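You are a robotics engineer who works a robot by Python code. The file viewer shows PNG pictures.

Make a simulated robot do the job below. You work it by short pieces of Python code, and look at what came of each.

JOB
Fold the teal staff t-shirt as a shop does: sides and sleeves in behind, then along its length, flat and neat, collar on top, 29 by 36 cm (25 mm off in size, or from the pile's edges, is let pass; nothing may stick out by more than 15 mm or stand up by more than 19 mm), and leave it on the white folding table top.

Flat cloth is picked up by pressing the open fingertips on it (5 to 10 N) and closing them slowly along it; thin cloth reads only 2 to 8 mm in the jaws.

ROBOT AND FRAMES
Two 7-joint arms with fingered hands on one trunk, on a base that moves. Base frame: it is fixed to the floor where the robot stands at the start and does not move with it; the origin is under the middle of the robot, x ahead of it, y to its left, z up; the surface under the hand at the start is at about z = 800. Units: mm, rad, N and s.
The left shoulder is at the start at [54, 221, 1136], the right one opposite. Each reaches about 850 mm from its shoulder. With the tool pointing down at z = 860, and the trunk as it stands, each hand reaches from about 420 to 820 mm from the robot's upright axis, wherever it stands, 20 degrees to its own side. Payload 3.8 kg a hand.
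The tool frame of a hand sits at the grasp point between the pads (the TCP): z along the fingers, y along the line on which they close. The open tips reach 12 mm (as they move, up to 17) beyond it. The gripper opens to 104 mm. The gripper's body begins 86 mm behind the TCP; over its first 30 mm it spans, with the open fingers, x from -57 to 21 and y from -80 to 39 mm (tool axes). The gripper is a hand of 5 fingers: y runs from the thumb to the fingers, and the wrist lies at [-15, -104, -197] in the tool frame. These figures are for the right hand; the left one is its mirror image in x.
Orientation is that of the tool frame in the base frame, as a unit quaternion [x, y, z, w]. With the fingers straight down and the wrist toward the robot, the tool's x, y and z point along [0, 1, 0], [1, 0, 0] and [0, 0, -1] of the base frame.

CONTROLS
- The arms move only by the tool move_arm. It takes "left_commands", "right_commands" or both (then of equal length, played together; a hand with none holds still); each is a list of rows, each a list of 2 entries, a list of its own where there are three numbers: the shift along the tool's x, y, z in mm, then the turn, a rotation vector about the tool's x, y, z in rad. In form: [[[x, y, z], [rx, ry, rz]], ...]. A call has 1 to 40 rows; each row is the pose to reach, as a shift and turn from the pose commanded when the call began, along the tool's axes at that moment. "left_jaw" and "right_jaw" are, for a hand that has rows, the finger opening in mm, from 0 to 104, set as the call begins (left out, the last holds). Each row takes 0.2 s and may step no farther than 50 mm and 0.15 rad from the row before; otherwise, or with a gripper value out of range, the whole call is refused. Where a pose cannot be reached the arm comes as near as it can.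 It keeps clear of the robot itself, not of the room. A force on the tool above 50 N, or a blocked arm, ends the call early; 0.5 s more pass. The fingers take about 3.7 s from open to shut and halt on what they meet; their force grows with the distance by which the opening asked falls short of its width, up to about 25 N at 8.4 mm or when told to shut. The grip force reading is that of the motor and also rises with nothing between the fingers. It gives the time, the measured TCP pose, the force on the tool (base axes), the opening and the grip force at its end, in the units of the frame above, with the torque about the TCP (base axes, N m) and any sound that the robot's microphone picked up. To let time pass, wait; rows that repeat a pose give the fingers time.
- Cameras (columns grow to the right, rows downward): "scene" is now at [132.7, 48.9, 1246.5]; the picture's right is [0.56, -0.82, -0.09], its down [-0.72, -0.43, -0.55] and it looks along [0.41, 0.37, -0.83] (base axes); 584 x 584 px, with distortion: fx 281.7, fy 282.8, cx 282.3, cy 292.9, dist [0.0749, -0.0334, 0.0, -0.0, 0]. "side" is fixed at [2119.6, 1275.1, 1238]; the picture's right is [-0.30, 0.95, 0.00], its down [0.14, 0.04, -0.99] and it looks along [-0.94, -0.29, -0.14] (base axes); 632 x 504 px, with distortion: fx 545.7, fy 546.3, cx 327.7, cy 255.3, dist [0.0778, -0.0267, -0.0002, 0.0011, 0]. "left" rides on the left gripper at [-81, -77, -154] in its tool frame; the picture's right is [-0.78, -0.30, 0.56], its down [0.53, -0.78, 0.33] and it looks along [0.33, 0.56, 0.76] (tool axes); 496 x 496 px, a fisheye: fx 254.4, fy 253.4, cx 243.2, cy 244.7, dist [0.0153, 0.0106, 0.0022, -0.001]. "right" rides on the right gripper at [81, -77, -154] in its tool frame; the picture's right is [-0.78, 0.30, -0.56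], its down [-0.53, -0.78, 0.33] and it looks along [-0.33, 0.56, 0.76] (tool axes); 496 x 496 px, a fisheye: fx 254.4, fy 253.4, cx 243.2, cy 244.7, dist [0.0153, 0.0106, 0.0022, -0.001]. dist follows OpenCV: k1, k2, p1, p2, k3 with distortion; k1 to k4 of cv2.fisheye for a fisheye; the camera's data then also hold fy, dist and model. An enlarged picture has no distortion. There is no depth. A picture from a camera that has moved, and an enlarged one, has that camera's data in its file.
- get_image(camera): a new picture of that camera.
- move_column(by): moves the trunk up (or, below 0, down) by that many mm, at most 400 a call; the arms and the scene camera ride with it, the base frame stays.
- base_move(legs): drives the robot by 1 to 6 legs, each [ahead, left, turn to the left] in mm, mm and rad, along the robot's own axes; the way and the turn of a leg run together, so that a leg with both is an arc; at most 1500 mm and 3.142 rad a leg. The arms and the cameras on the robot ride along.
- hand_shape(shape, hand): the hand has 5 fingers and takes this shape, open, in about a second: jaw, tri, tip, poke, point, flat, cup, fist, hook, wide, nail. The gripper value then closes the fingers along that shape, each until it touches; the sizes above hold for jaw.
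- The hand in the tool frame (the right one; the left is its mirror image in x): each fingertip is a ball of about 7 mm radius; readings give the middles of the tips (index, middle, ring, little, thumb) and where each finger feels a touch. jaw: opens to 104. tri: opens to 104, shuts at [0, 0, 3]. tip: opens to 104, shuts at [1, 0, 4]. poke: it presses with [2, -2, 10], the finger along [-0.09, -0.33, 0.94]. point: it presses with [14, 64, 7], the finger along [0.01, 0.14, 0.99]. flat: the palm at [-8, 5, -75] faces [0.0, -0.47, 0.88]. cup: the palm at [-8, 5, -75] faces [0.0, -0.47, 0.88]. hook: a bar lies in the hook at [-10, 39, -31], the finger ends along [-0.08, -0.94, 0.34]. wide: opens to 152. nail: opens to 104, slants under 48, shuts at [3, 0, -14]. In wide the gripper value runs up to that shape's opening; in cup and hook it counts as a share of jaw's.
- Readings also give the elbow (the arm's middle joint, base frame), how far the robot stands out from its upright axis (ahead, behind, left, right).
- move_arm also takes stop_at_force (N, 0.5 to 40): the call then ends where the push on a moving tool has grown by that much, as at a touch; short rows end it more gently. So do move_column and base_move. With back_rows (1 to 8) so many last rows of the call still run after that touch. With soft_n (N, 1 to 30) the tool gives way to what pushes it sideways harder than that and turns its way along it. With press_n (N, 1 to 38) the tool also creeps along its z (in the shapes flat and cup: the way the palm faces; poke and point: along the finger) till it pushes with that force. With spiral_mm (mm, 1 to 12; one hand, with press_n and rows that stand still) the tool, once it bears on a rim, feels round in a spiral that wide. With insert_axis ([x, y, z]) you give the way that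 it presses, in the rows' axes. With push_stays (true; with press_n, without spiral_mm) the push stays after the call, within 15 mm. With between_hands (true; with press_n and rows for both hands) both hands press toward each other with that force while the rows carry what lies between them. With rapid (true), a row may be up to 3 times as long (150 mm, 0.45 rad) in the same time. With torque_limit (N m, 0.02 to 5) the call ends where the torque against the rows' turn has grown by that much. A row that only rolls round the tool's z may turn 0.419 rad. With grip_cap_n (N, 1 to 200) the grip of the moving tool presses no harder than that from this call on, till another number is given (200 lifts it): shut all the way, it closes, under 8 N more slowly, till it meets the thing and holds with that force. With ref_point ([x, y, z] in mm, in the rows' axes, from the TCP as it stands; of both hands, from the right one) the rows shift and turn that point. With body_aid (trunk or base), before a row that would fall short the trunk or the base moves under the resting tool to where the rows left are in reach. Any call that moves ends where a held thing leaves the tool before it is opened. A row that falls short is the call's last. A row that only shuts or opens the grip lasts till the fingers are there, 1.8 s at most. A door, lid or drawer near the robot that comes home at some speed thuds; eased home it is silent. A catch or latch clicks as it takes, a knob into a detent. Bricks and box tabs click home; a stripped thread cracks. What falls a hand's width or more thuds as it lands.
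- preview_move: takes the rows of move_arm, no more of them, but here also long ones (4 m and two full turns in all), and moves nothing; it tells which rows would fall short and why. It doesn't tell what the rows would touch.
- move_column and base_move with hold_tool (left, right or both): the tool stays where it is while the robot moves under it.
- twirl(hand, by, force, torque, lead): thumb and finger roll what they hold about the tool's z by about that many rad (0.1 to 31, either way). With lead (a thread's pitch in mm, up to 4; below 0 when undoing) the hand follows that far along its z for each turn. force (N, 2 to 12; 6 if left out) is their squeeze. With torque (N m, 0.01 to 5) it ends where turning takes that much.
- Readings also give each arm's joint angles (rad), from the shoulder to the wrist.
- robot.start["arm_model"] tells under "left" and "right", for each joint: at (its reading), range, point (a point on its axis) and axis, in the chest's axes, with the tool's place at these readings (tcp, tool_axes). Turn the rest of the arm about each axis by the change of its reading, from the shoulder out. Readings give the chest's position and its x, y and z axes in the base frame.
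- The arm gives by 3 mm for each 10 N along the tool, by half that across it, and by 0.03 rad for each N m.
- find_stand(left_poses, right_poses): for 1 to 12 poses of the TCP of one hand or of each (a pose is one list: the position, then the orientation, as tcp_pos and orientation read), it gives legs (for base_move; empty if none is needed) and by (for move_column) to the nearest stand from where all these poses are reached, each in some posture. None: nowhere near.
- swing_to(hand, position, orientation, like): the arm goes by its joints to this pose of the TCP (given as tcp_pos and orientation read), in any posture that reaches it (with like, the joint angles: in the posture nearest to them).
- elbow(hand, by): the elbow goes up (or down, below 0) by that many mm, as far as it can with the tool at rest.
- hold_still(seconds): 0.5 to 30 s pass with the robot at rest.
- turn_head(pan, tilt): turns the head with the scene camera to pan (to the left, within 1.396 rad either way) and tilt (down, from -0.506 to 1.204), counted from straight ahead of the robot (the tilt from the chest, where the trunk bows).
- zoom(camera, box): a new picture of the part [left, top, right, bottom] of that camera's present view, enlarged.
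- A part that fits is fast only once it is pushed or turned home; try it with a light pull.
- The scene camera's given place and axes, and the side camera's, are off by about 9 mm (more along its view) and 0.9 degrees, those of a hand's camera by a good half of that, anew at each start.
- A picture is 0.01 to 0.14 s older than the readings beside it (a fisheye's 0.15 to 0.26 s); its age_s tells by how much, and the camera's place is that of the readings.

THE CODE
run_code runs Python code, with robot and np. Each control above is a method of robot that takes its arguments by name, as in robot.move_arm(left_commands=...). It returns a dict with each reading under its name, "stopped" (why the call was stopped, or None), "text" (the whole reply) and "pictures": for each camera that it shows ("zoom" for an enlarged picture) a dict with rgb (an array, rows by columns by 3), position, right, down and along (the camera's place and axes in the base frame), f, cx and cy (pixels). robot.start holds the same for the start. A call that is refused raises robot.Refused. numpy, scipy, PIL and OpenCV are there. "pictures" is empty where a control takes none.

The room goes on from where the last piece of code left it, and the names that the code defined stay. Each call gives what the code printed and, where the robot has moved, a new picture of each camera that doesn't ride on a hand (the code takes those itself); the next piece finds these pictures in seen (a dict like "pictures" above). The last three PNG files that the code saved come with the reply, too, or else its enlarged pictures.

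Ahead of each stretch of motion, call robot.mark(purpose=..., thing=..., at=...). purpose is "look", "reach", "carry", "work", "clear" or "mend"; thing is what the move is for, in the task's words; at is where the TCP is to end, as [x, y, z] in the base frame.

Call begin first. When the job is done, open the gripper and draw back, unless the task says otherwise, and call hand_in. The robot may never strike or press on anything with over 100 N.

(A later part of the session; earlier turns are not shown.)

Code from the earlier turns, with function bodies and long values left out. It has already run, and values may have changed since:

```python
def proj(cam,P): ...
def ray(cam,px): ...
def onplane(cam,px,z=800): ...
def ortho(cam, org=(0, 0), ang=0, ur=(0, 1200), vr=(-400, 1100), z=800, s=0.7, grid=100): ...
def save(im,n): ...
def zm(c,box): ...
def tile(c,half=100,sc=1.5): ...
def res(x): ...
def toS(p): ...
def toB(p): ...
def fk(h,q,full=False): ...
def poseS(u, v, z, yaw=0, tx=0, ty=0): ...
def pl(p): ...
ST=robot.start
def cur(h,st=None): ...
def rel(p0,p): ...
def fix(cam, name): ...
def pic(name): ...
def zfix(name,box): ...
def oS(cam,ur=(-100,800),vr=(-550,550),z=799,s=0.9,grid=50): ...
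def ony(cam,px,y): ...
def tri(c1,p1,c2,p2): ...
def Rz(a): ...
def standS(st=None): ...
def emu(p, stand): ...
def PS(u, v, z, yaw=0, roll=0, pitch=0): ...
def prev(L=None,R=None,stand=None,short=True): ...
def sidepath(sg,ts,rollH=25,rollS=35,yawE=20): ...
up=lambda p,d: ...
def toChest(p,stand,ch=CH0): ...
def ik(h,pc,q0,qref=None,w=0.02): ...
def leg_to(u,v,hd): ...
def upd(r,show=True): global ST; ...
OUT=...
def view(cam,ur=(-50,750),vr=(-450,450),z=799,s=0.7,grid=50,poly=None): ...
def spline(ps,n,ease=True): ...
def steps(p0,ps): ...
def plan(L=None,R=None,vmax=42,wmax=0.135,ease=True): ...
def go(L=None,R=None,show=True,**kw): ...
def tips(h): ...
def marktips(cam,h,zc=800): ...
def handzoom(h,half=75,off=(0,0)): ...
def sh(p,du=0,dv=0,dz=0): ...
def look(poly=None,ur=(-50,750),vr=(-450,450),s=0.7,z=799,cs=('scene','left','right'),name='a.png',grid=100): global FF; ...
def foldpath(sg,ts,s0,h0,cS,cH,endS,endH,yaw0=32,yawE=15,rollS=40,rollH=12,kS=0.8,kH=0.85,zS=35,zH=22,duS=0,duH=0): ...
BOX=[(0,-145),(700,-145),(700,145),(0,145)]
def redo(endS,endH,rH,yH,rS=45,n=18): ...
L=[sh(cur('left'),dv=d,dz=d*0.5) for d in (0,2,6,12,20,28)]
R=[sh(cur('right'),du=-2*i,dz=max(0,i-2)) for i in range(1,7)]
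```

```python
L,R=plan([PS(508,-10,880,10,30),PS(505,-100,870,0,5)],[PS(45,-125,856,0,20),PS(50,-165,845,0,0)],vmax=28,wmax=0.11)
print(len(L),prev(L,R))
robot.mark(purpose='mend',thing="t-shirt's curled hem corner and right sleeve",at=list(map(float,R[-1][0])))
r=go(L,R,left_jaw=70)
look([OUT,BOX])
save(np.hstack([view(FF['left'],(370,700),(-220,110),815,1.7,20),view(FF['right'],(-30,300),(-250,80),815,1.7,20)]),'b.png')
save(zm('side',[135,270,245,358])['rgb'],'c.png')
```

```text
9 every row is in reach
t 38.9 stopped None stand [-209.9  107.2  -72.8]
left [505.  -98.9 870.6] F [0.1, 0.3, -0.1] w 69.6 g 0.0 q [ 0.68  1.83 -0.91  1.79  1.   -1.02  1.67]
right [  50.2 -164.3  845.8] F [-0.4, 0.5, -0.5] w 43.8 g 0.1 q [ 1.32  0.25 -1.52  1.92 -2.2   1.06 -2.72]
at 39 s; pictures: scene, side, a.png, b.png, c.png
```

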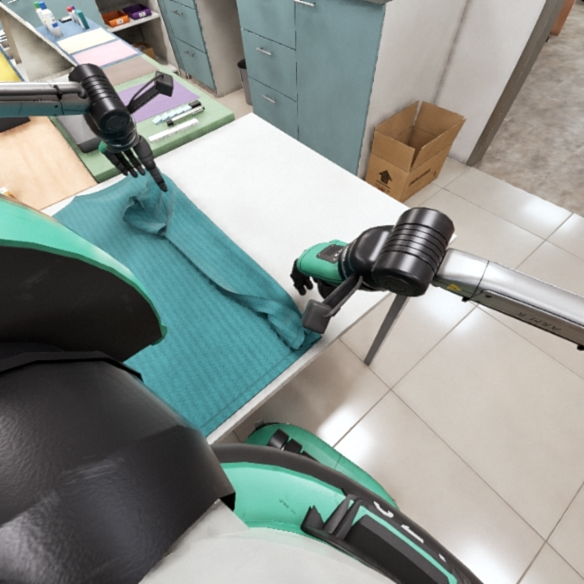

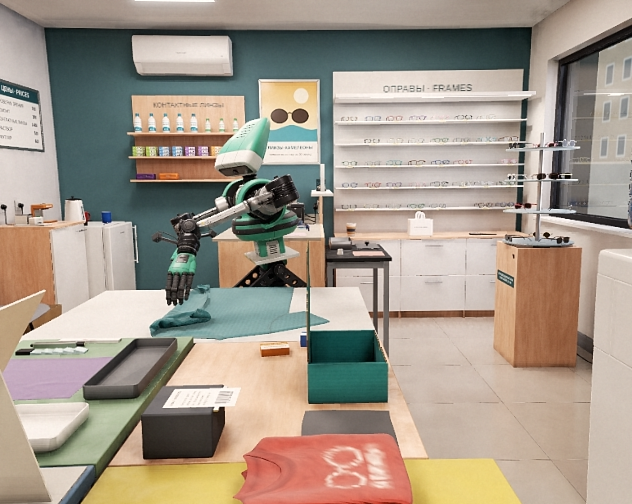

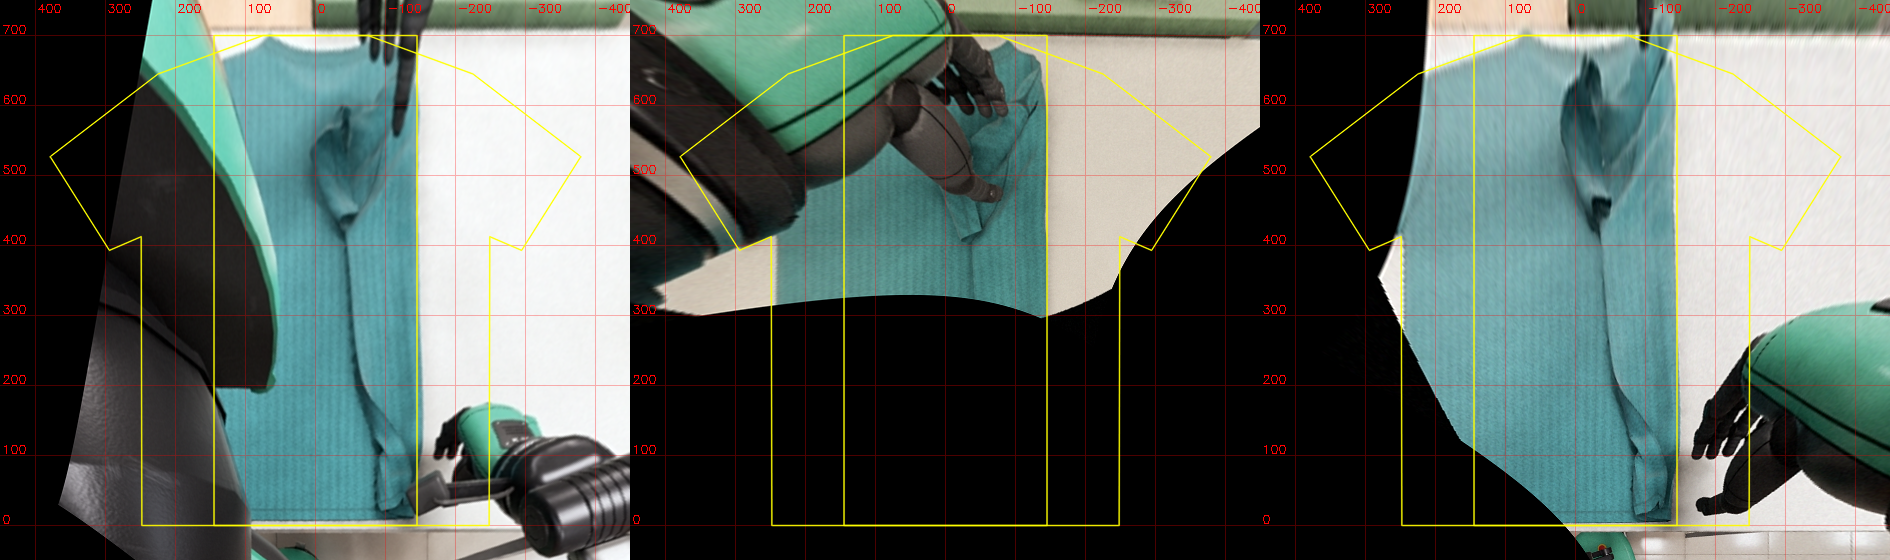

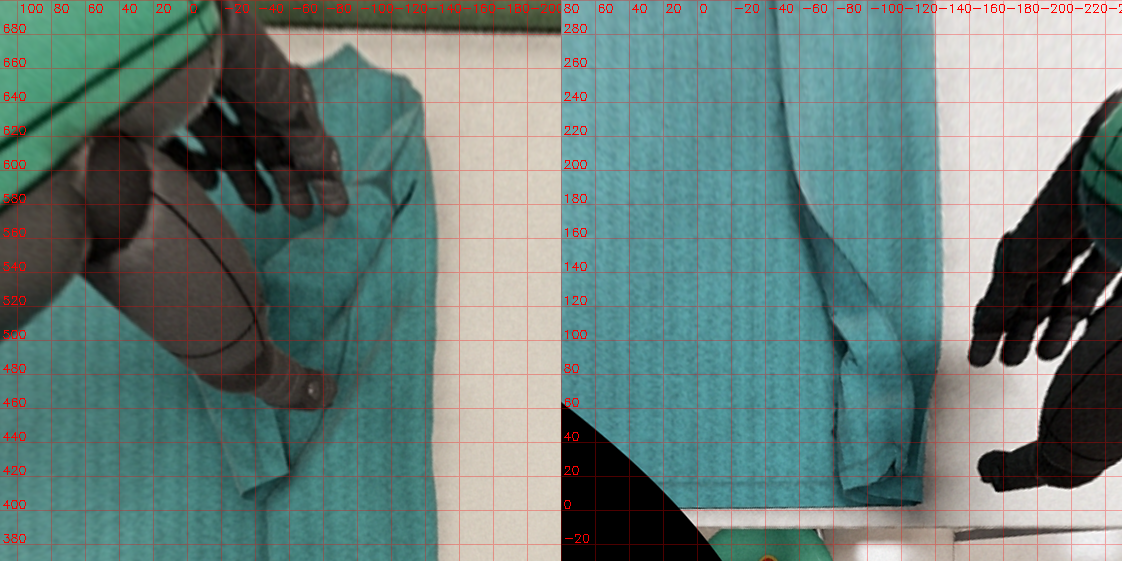

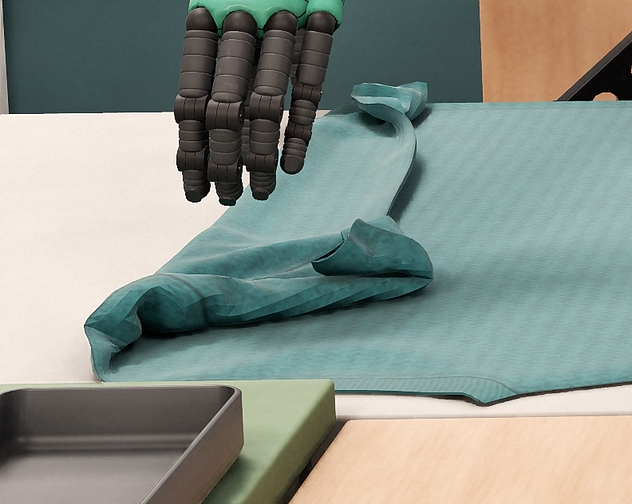

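```python
zr=zfix('right',[90,170,290,390]); zl=zfix('left',[170,200,380,430])
save(np.hstack([zr['rgb'],zl['rgb']]),'a.png')
zs1=zfix('scene',[215,265,335,370]); zs2=zfix('scene',[110,150,210,250])
save(np.hstack([zs1['rgb'],zs2['rgb']]),'b.png')
zr2=zfix('right',[195,40,295,140]); save(zr2['rgb'],'c.png')
```

```text
at 39 s; pictures: a.png, b.png, c.png
```

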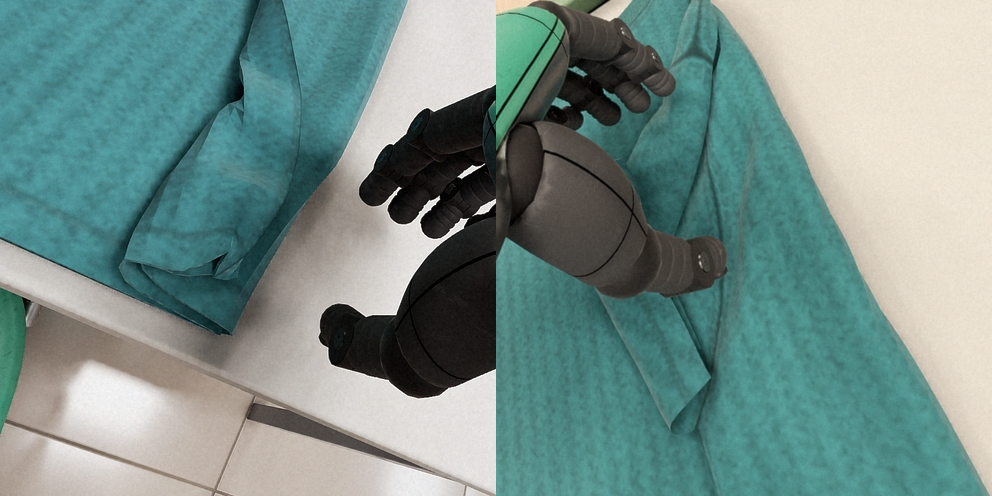

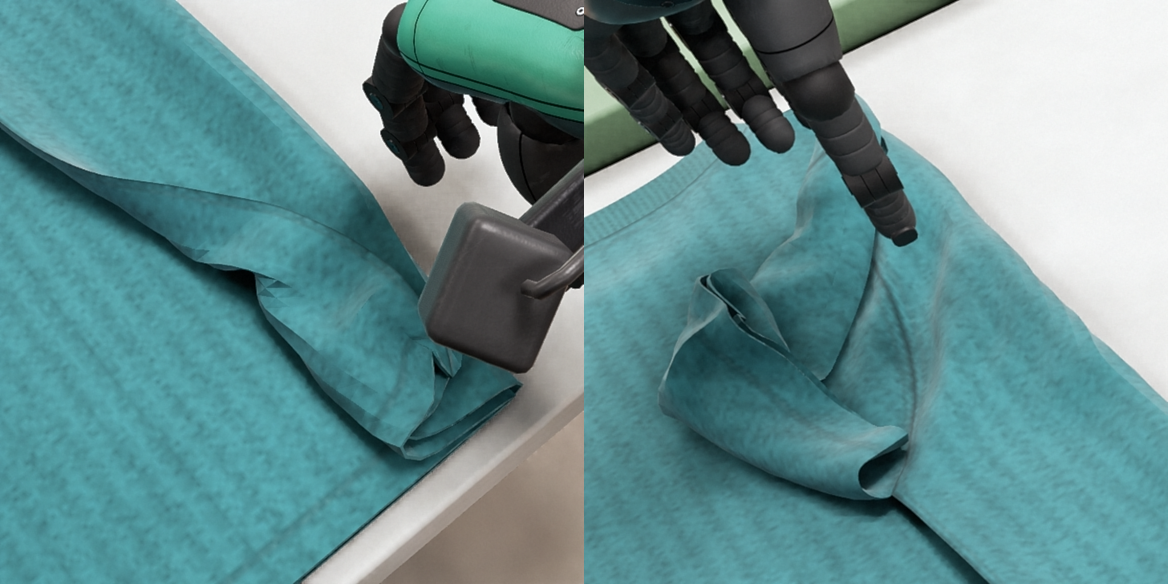

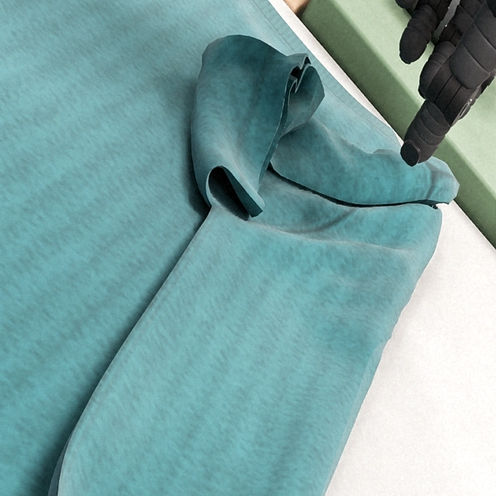

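```python
L,R=plan([PS(494,-135,850,0,0),PS(490,-140,826,0,0),PS(496,-110,822,0,0),PS(508,-40,821,0,0)],[PS(50,-160,826,0,0),PS(50,-130,823,0,0),PS(48,-70,822,0,0),PS(46,-30,822,0,0)],vmax=16,wmax=0.11)
print(len(L),prev(L,R))
robot.mark(purpose='mend',thing="t-shirt's curled hem corner and right sleeve",at=list(map(float,L[-1][0])))
r=go(L,R)
look([OUT,BOX])
save(np.hstack([zm('scene',[100,130,340,370])['rgb']]),'b.png')
save(zm('side',[135,270,245,358])['rgb'],'c.png')
```

```text
18 every row is in reach
t 42.8 stopped None stand [-209.9  107.2  -72.8]
left [507.7 -40.2 820.9] F [0.0, 0.2, 0.0] w 69.6 g 0.1 q [ 0.57  1.89 -1.02  1.81  0.94 -0.9   1.75]
right [ 45.8 -29.8 821.7] F [0.6, -0.3, 0.2] w 43.8 g 0.1 q [ 1.18  0.06 -1.66  2.07 -2.53  1.24 -2.39]
at 43 s; pictures: scene, side, a.png, b.png, c.png
```

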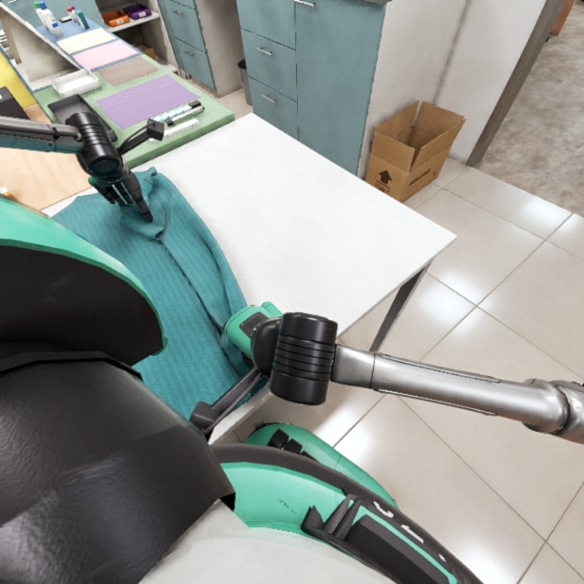

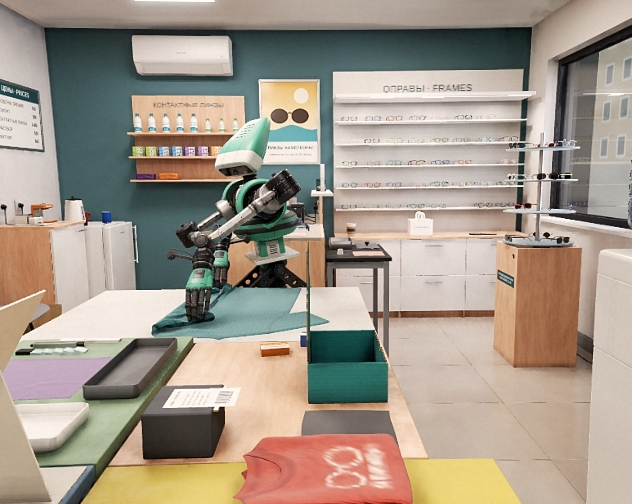

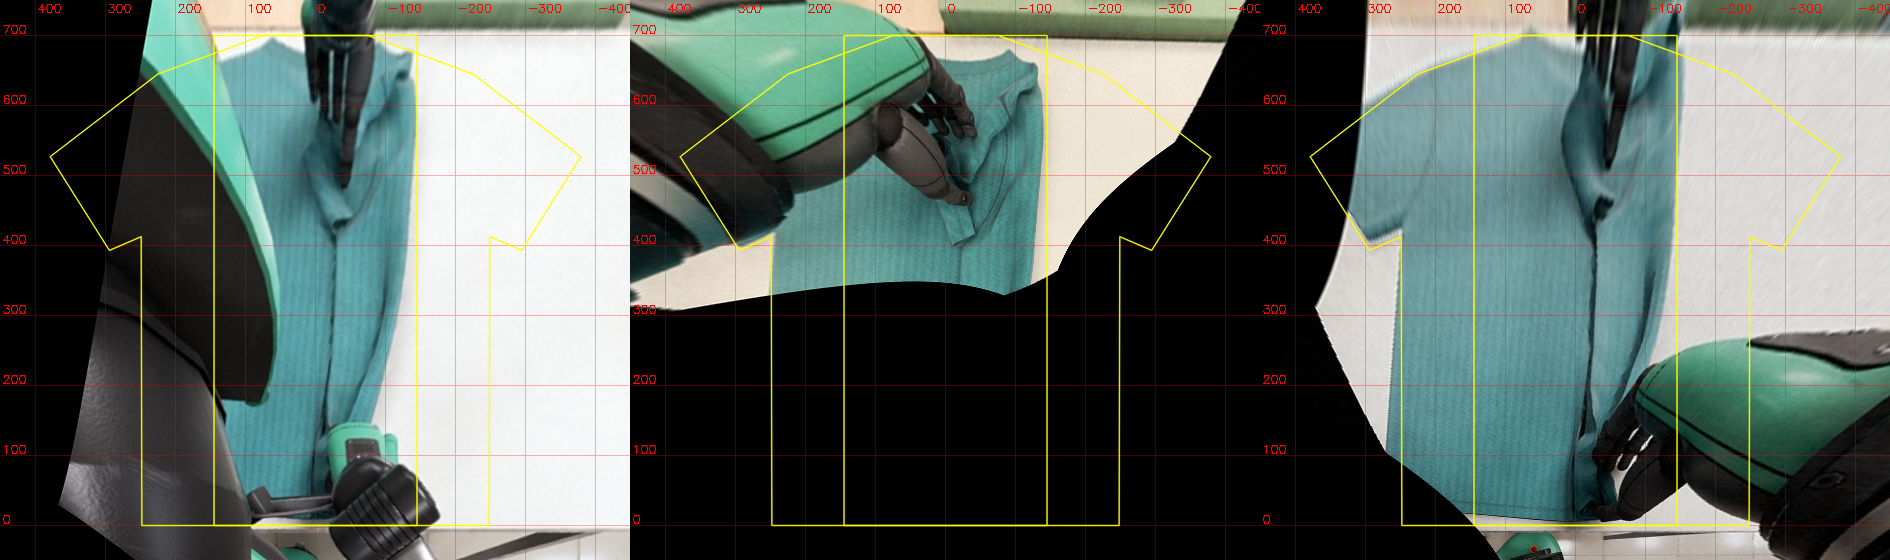

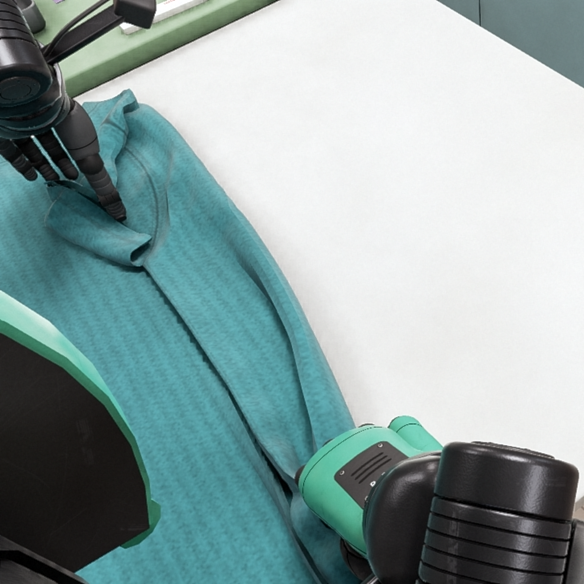

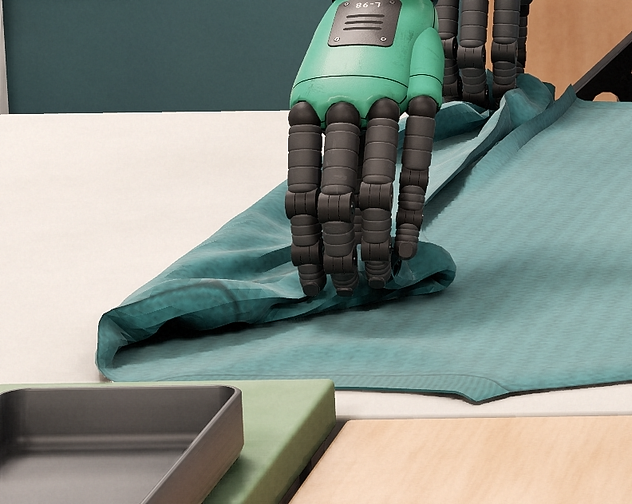

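```python
save(np.hstack([FF['left']['rgb'],FF['right']['rgb']]),'a.png')
save(np.hstack([zm('right',[130,170,330,390])['rgb'],zm('left',[170,200,380,430])['rgb']]),'b.png')
save(np.hstack([zm('side',[185,270,305,320])['rgb']]),'c.png')
print(tips('right'))
```

```text
[[ 74.85 -24.05 816.55]
 [ 75.3  -41.65 818.39]
 [ 75.25 -57.57 822.04]
 [ 77.93 -71.91 833.09]
 [ 15.64 -30.06 819.27]]
at 43 s; pictures: a.png, b.png, c.png
```

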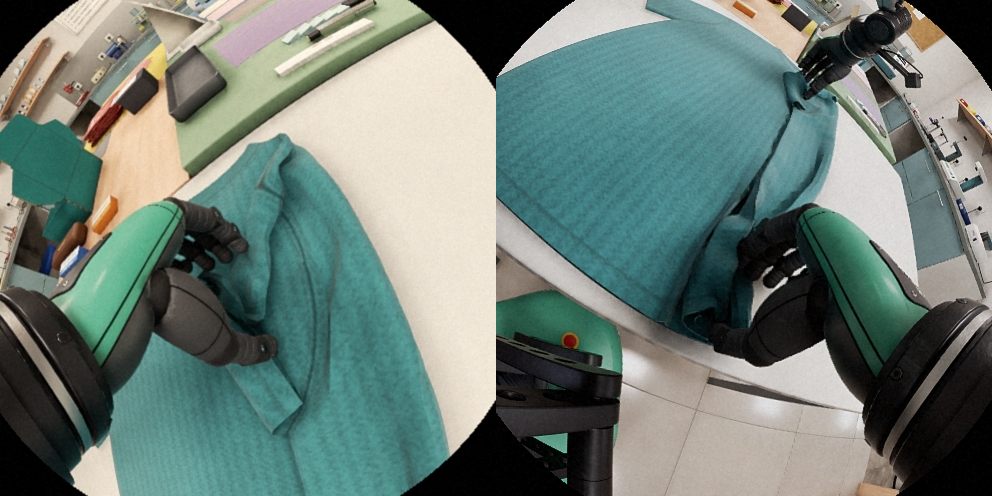

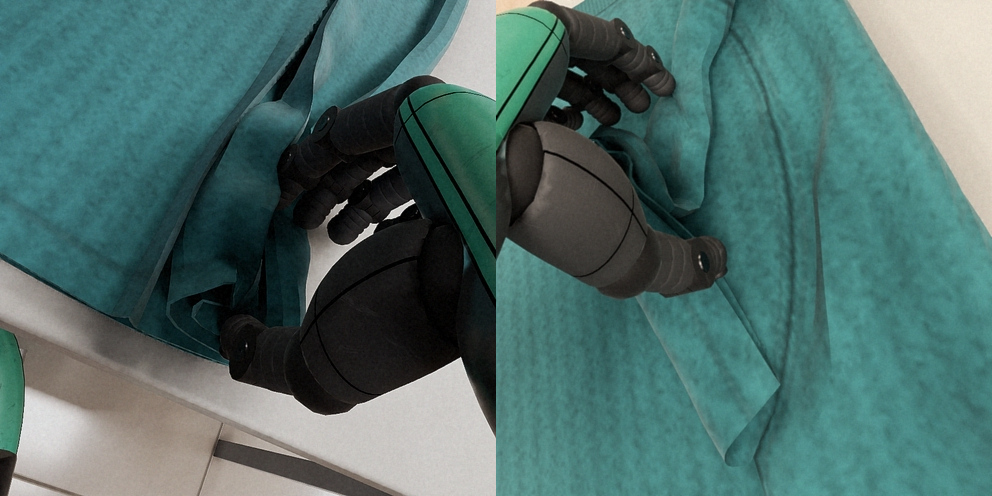

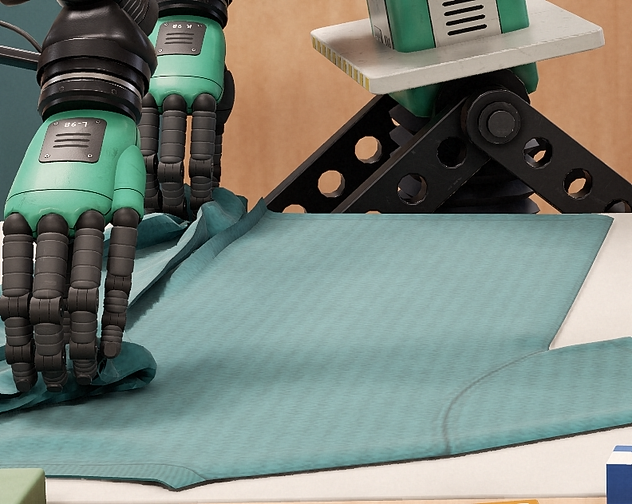

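```python
robot.mark(purpose='mend',thing="t-shirt's right hem fold",at=list(map(float,toB([48,-122,818]))))
L,R=plan([PS(505,-42,868,0,0)],[PS(46,-30,818,0,0)],vmax=20)
r=go(L,R)
r=go(None,[cur('right')]*2,press_n=3)
p=cur('right')
R=spline([p,sh(p,du=-2,dv=-90)],10)
r=go(None,R,press_n=3)
look([OUT,BOX])
save(np.hstack([FF['left']['rgb'],FF['right']['rgb']]),'b.png')
save(zm('side',[135,260,335,358])['rgb'],'c.png')
```

```text
t 44.2 stopped None stand [-209.9  107.2  -72.8]
left [504.7 -42.4 868.2] F [0.2, 0.2, -0.2] w 69.6 g 0.1 q [ 0.61  1.98 -0.97  1.86  1.06 -0.94  1.65]
right [ 46.4 -30.5 819.1] F [0.3, -1.0, 1.7] w 43.4 g 0.0 q [ 1.18  0.06 -1.66  2.07 -2.54  1.23 -2.39]
t 45.1 stopped None stand [-209.9  107.2  -72.8]
left [504.5 -42.5 868.1] F [0.1, 0.1, 0.0] w 69.6 g 0.0 q [ 0.61  1.98 -0.97  1.86  1.06 -0.94  1.65]
right [ 46.3 -30.7 818.4] F [0.4, -1.0, 2.1] w 45.1 g 0.1 q [ 1.18  0.06 -1.66  2.07 -2.54  1.23 -2.39]
  > left_mean force: [0.12, 0.19, -0.09]
  > right_mean force: [0.3, -0.91, 1.96]
t 47.6 stopped None stand [-209.9  107.2  -72.8]
left [504.6 -42.2 868.2] F [0.1, 0.2, 0.0] w 69.6 g 0.0 q [ 0.61  1.98 -0.97  1.86  1.06 -0.94  1.65]
right [  44.7 -120.2  817.1] F [-0.3, 1.2, 2.5] w 43.8 g 0.0 q [ 1.26  0.22 -1.6   1.99 -2.35  1.06 -2.59]
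at 48 s; pictures: scene, side, a.png, b.png, c.png
```

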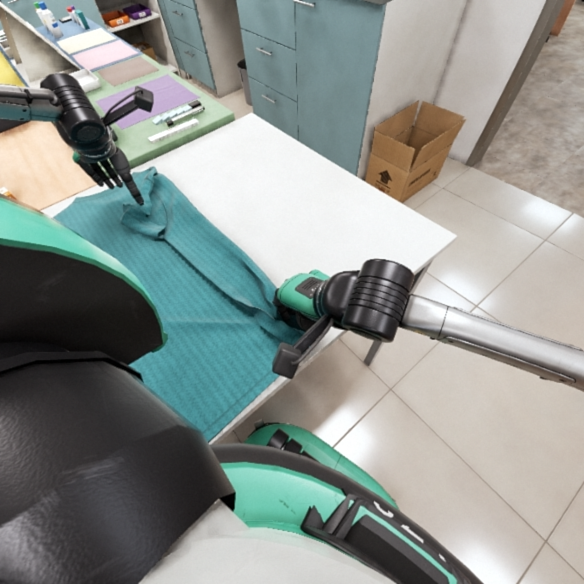

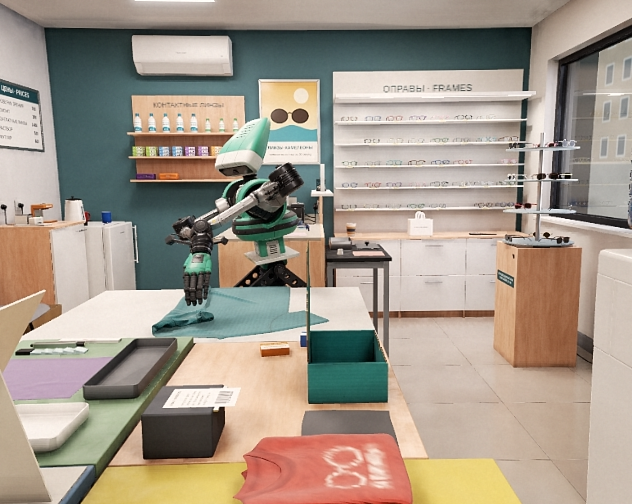

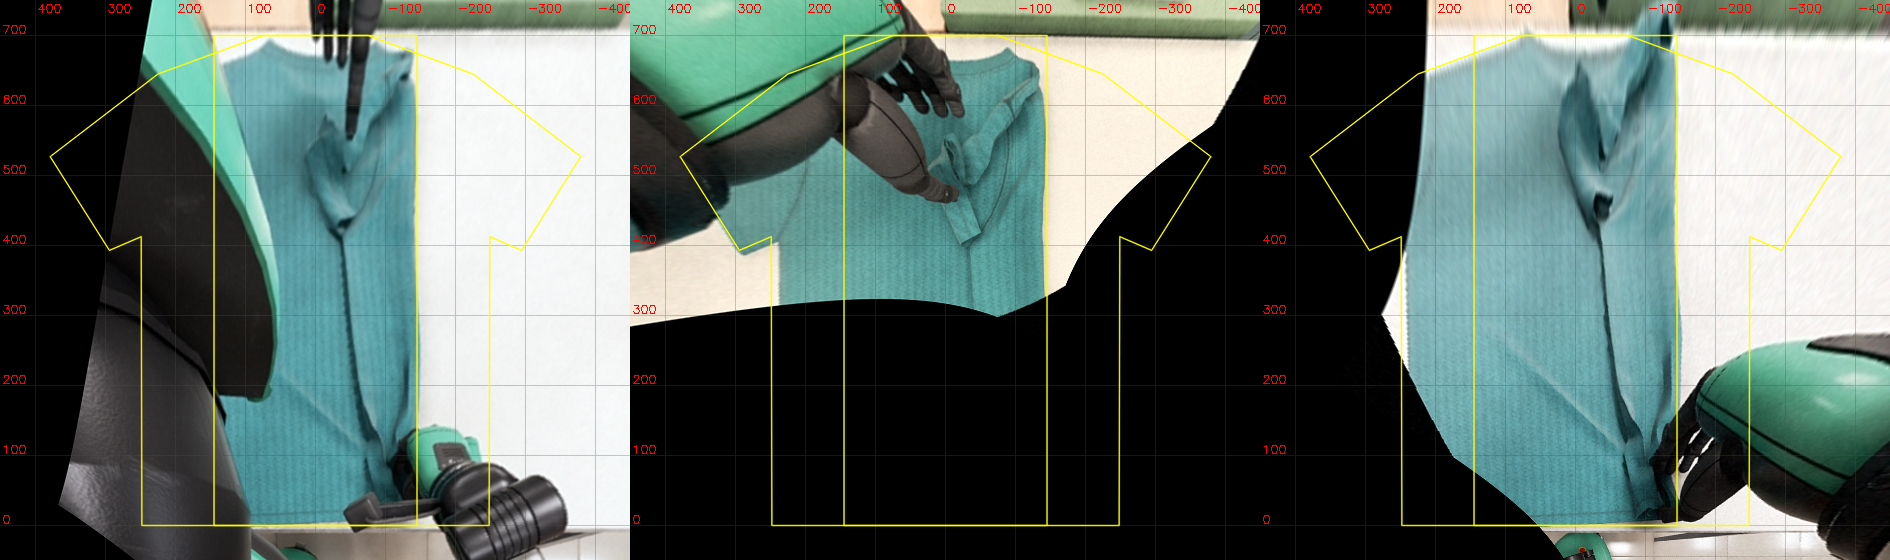

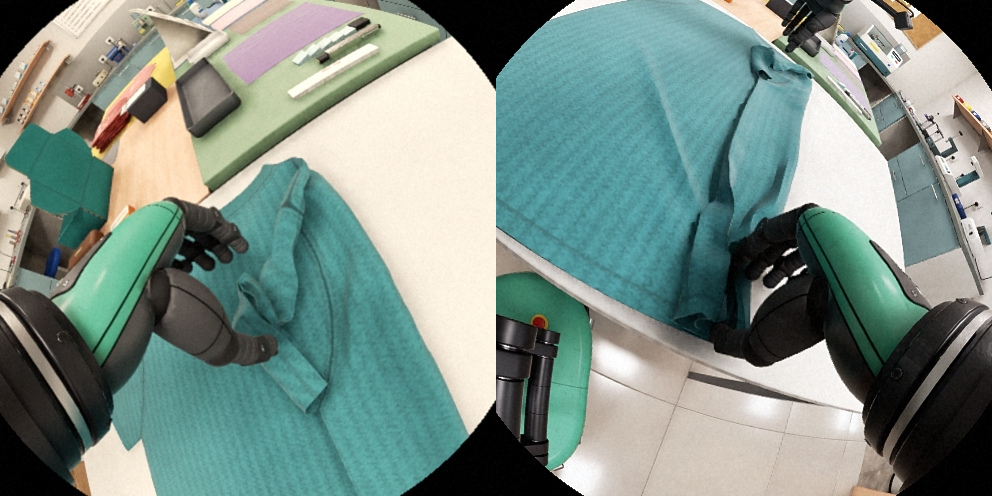

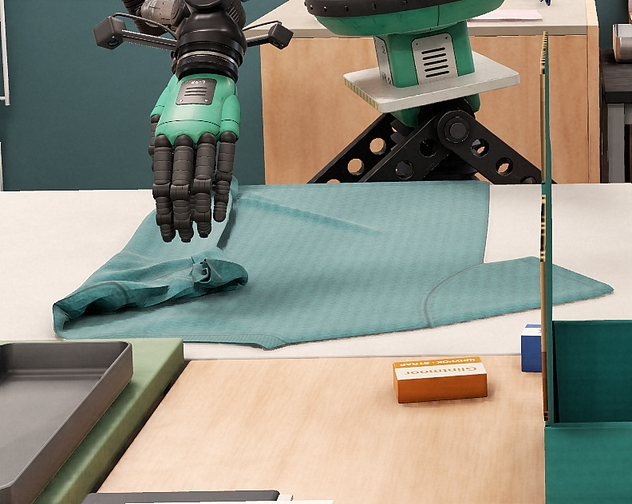

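```python
L,R=plan(None,[sh(cur('right'),dv=-6,dz=22),PS(46,-150,862,0,0)],vmax=20)
robot.mark(purpose='mend',thing="t-shirt's right hem corner",at=list(map(float,R[-1][0])))
r=go(None,R)
zr=zfix('right',[110,190,310,410]); zl=zfix('left',[195,200,375,430])
save(np.hstack([zr['rgb'],zl['rgb']]),'a.png')
zs1=zfix('scene',[215,270,335,390]); zs2=zfix('scene',[105,155,205,255])
save(np.hstack([zs1['rgb'],zs2['rgb']]),'b.png')
zr2=zfix('right',[205,45,305,145]); zs3=zfix('side',[140,295,230,345]); save(np.hstack([zr2['rgb'],zs3['rgb'][:496]]),'c.png')
```

```text
t 48.8 stopped None stand [-209.9  107.2  -72.8]
left [504.7 -42.5 868.1] F [0.1, 0.1, -0.1] w 69.6 g 0.1 q [ 0.61  1.98 -0.97  1.86  1.06 -0.94  1.65]
right [  46.2 -150.7  861.3] F [0.4, 0.0, -1.0] w 43.8 g 0.1 q [ 1.35  0.25 -1.51  1.98 -2.2   1.09 -2.66]
at 49 s; pictures: scene, side, a.png, b.png, c.png
```

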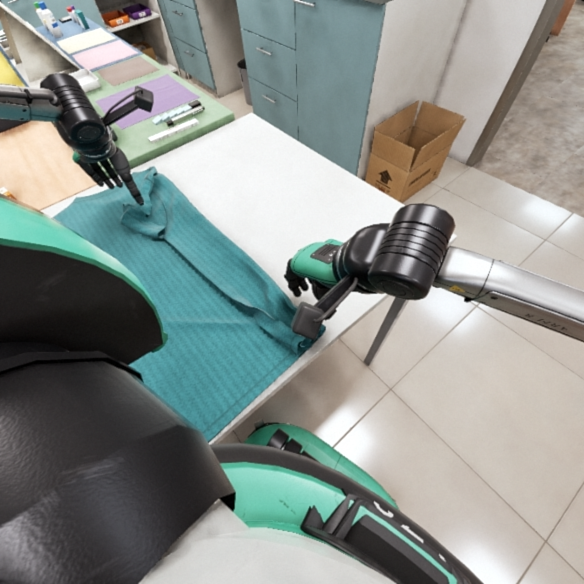

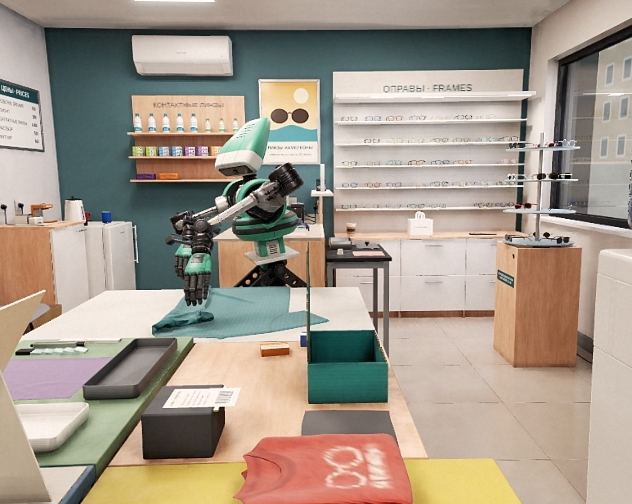

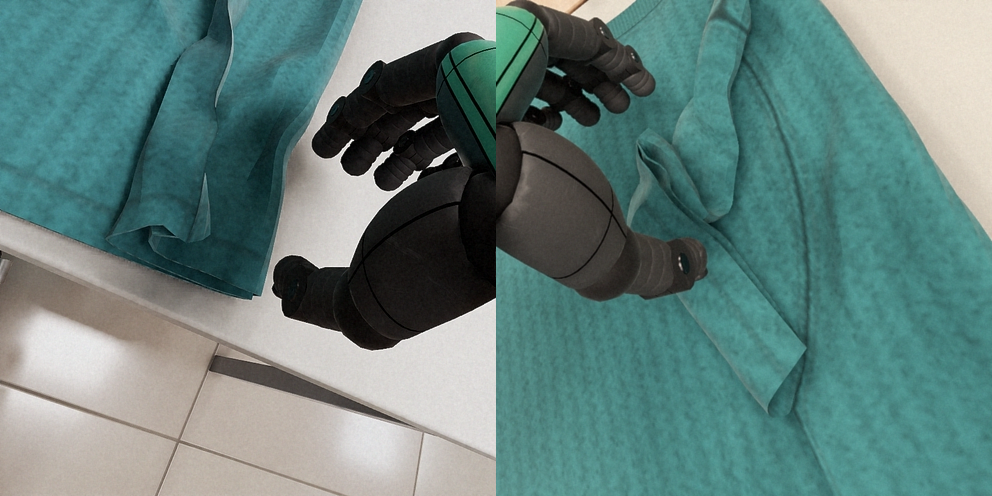

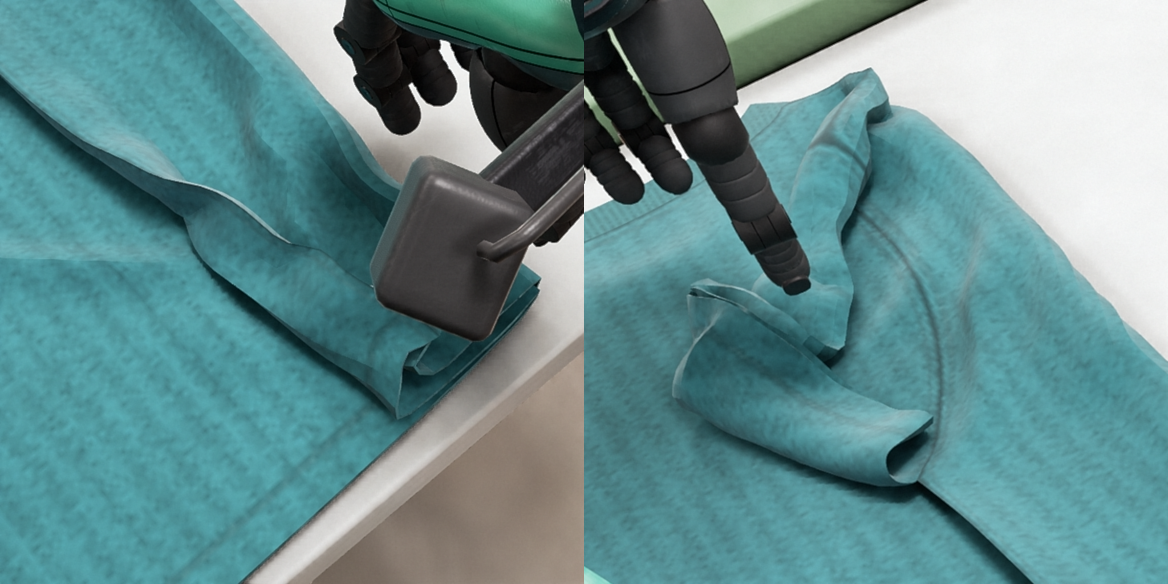

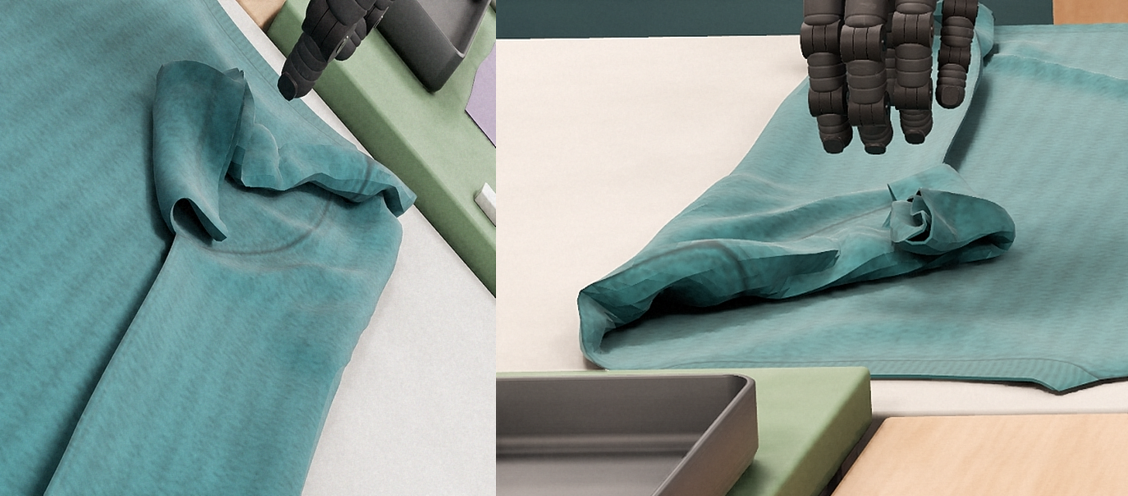

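```python
def tri2(c1,p1,c2,p2):
    P=tri(c1,p1,c2,p2); e=np.linalg.norm(np.cross(P-c1['position'],ray(c1,p1)))
    return toS(P).round(1),round(2*e,1)
prs={'armpit':((334,483),(301,412)),'low corner':((348,417),(310,349)),'top corner':((246,366),(216,222)),'pleat tip':((122,280),(152,128)),'seam mid':((270,288),(243,160)),'seam sh':((280,165),(254,32))}
for k,(a,b) in prs.items(): print(k,tri2(zs2,a,zl,b))
prs={'armpit':((334,483),(175,236)),'low corner':((348,417),(224,239)),'top corner':((246,366),(228,178)),'pleat tip':((122,280),(243,68))}
for k,(a,b) in prs.items(): print('R',k,tri2(zs2,a,zr2,b))
prs={'crease end':((540,288),(262,295)),'uturn end':((398,417),(107,238)),'edge notch':((293,245),(216,108)),'hem top':((408,352),(152,227))}
for k,(a,b) in prs.items(): print('H',k,tri2(zs1,a,zr,b))
zl3=zfix('left',[235,255,325,345]); zs4=zfix('scene',[118,190,168,240]); zr3=zfix('right',[245,50,295,100])
save(np.hstack([zl3['rgb'],zs4['rgb'][:496],zr3['rgb']]),'a.png')
zr4=zfix('right',[135,225,245,345]); save(zr4['rgb'],'b.png')
```

```text
armpit (array([399.4, -37.9, 808.9]), np.float64(3.1))
low corner (array([418.7, -55.8, 816.3]), np.float64(1.6))
top corner (array([481.8, -37. , 811.2]), np.float64(3.0))
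pleat tip (array([546.9, -21.3, 821.8]), np.float64(3.4))
seam mid (array([502.3, -64.5, 820.2]), np.float64(2.2))
seam sh (array([ 561.1, -101.1,  826.6]), np.float64(5.0))
R armpit (array([398.9, -38.1, 811.4]), np.float64(3.8))
R low corner (array([419. , -56.4, 817.3]), np.float64(2.9))
R top corner (array([478.5, -39.8, 813.5]), np.float64(4.1))
R pleat tip (array([521.8, -18.5, 838.9]), np.float64(1.3))
H crease end (array([   7.3, -146.1,  833.3]), np.float64(5.8))
H uturn end (array([ 10.4, -87.3, 802.2]), np.float64(2.9))
H edge notch (array([  87. , -100.4,  801.4]), np.float64(2.0))
H hem top (array([ 12.8, -95. , 841.9]), np.float64(2.8))
at 49 s; pictures: a.png, b.png
```

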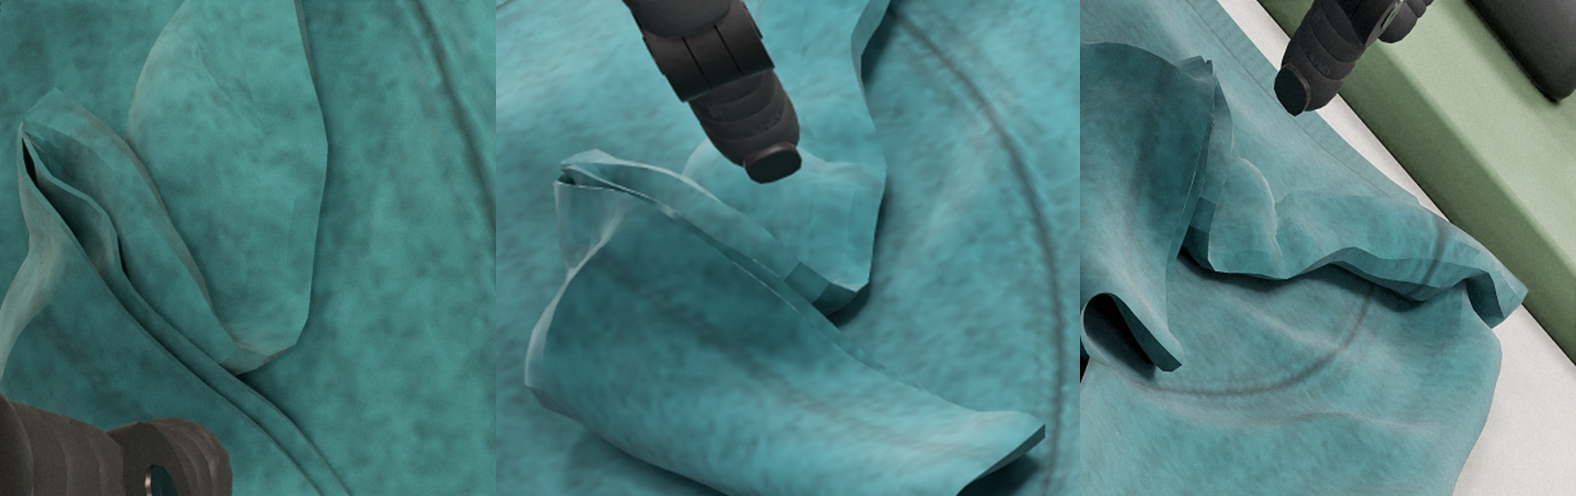

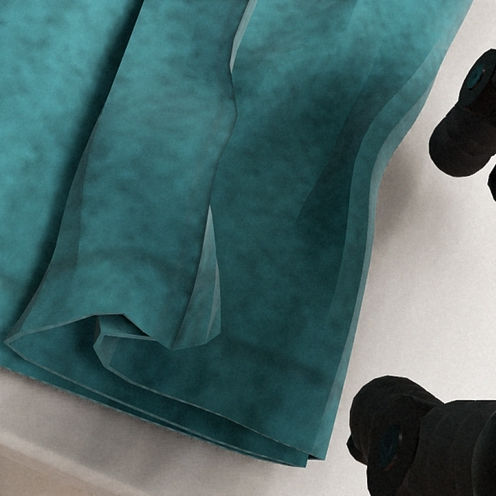

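```python
s=standS()
seqR=[PS(28,-140,850,90,0,35),PS(28,-100,822,90,0,35),PS(28,-80,845,90,0,0),PS(28,-55,832,90,0,-25),PS(28,-55,832,90,0,-40)]
seqL=[PS(475,-85,855,58,0,35),PS(495,-50,822,58,0,35),PS(505,-20,900,58,0,0),PS(520,65,840,58,0,-35),PS(520,65,840,58,0,-50)]
for h,ps,qr in (('right',seqR,np.array([1.3,0.5,-1.3,1.6,1.0,-1.2,-0.8])),('right',seqR,np.array([1.3,0.5,-1.3,1.6,-2.0,1.2,2.3])),('left',seqL,np.array(ST['left_joint angles']))):
    q=qr.copy(); print(h)
    for p in ps:
        q,e,pts=ik(h,toChest(p,s),q,qr); print(q,round(e,1),'elb',pts[3].round(),'wr',pts[5].round())
print(prev(seqL,None)); print(prev(None,seqR))
save(np.hstack([view(pic('left'),(450,570),(-110,10),817,4,10),view(pic('right'),(-10,110),(-170,-50),818,4,10)]),'a.png')
```

```text
right
[ 1.02 -0.22 -0.99  0.9   1.84 -1.94 -1.67] 0.0 elb [ 280. -134.  968.] wr [501. 110. 952.]
[ 0.93 -0.19 -1.06  1.    1.82 -1.86 -1.66] 0.0 elb [ 264. -140.  946.] wr [462. 122. 924.]
[ 1.15 -0.1  -1.34  1.53  1.6  -1.62 -1.27] 0.0 elb [ 301. -165.  985.] wr [ 353.  155. 1042.]
[ 1.28 -0.22 -1.55  1.68  1.32 -1.61 -0.97] 0.0 elb [ 307. -130. 1016.] wr [ 240.  190. 1055.]
[ 1.33 -0.33 -1.66  1.69  1.17 -1.69 -0.83] 0.0 elb [ 302. -100. 1032.] wr [ 185.  208. 1050.]
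right
[ 1.05 -0.21 -1.04  0.9  -1.25  1.92  1.46] 0.0 elb [ 284. -137.  972.] wr [501. 110. 952.]
[ 0.96 -0.18 -1.1   1.   -1.27  1.84  1.48] 0.0 elb [ 268. -143.  949.] wr [462. 122. 924.]
[ 1.18 -0.09 -1.36  1.53 -1.51  1.6   1.87] 0.0 elb [ 306. -167.  992.] wr [ 353.  155. 1042.]
[ 1.31 -0.22 -1.57  1.68 -1.79  1.58  2.18] 0.0 elb [ 311. -130. 1025.] wr [ 240.  190. 1055.]
[ 1.37 -0.33 -1.67  1.69 -1.94  1.66  2.33] 0.0 elb [ 305.  -99. 1042.] wr [ 185.  207. 1050.]
left
[ 1.09  1.08 -1.19  1.31  0.47 -2.01  2.25] 60.7 elb [ 192.  465. 1049.] wr [507. 431. 961.]
[ 0.97  1.14 -1.16  1.29  0.49 -2.01  2.29] 34.0 elb [ 171.  474. 1044.] wr [478. 465. 925.]
[ 0.71  1.67 -0.75  1.6   1.15 -1.79  2.23] 0.0 elb [  69.  513. 1157.] wr [ 390.  557. 1097.]
[ 0.87  1.97 -1.34  1.41  1.97 -1.08  1.67] 0.0 elb [   4.  501. 1206.] wr [ 227.  696. 1062.]
[ 1.04  1.92 -1.52  1.22  2.28 -1.14  1.37] 0.0 elb [   1.  505. 1183.] wr [ 190.  739. 1047.]
every row is in reach
right hand would fall short: row 3, 4, 5 (row 3: joint 2, 5 at its end (1 is at the shoulder); short by 10.0 mm and 0.227 rad; another posture of the arm reaches the last pose; with body_aid the robot looks for a place from which the rows are in reach)
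at 49 s; pictures: scene, side, a.png
```

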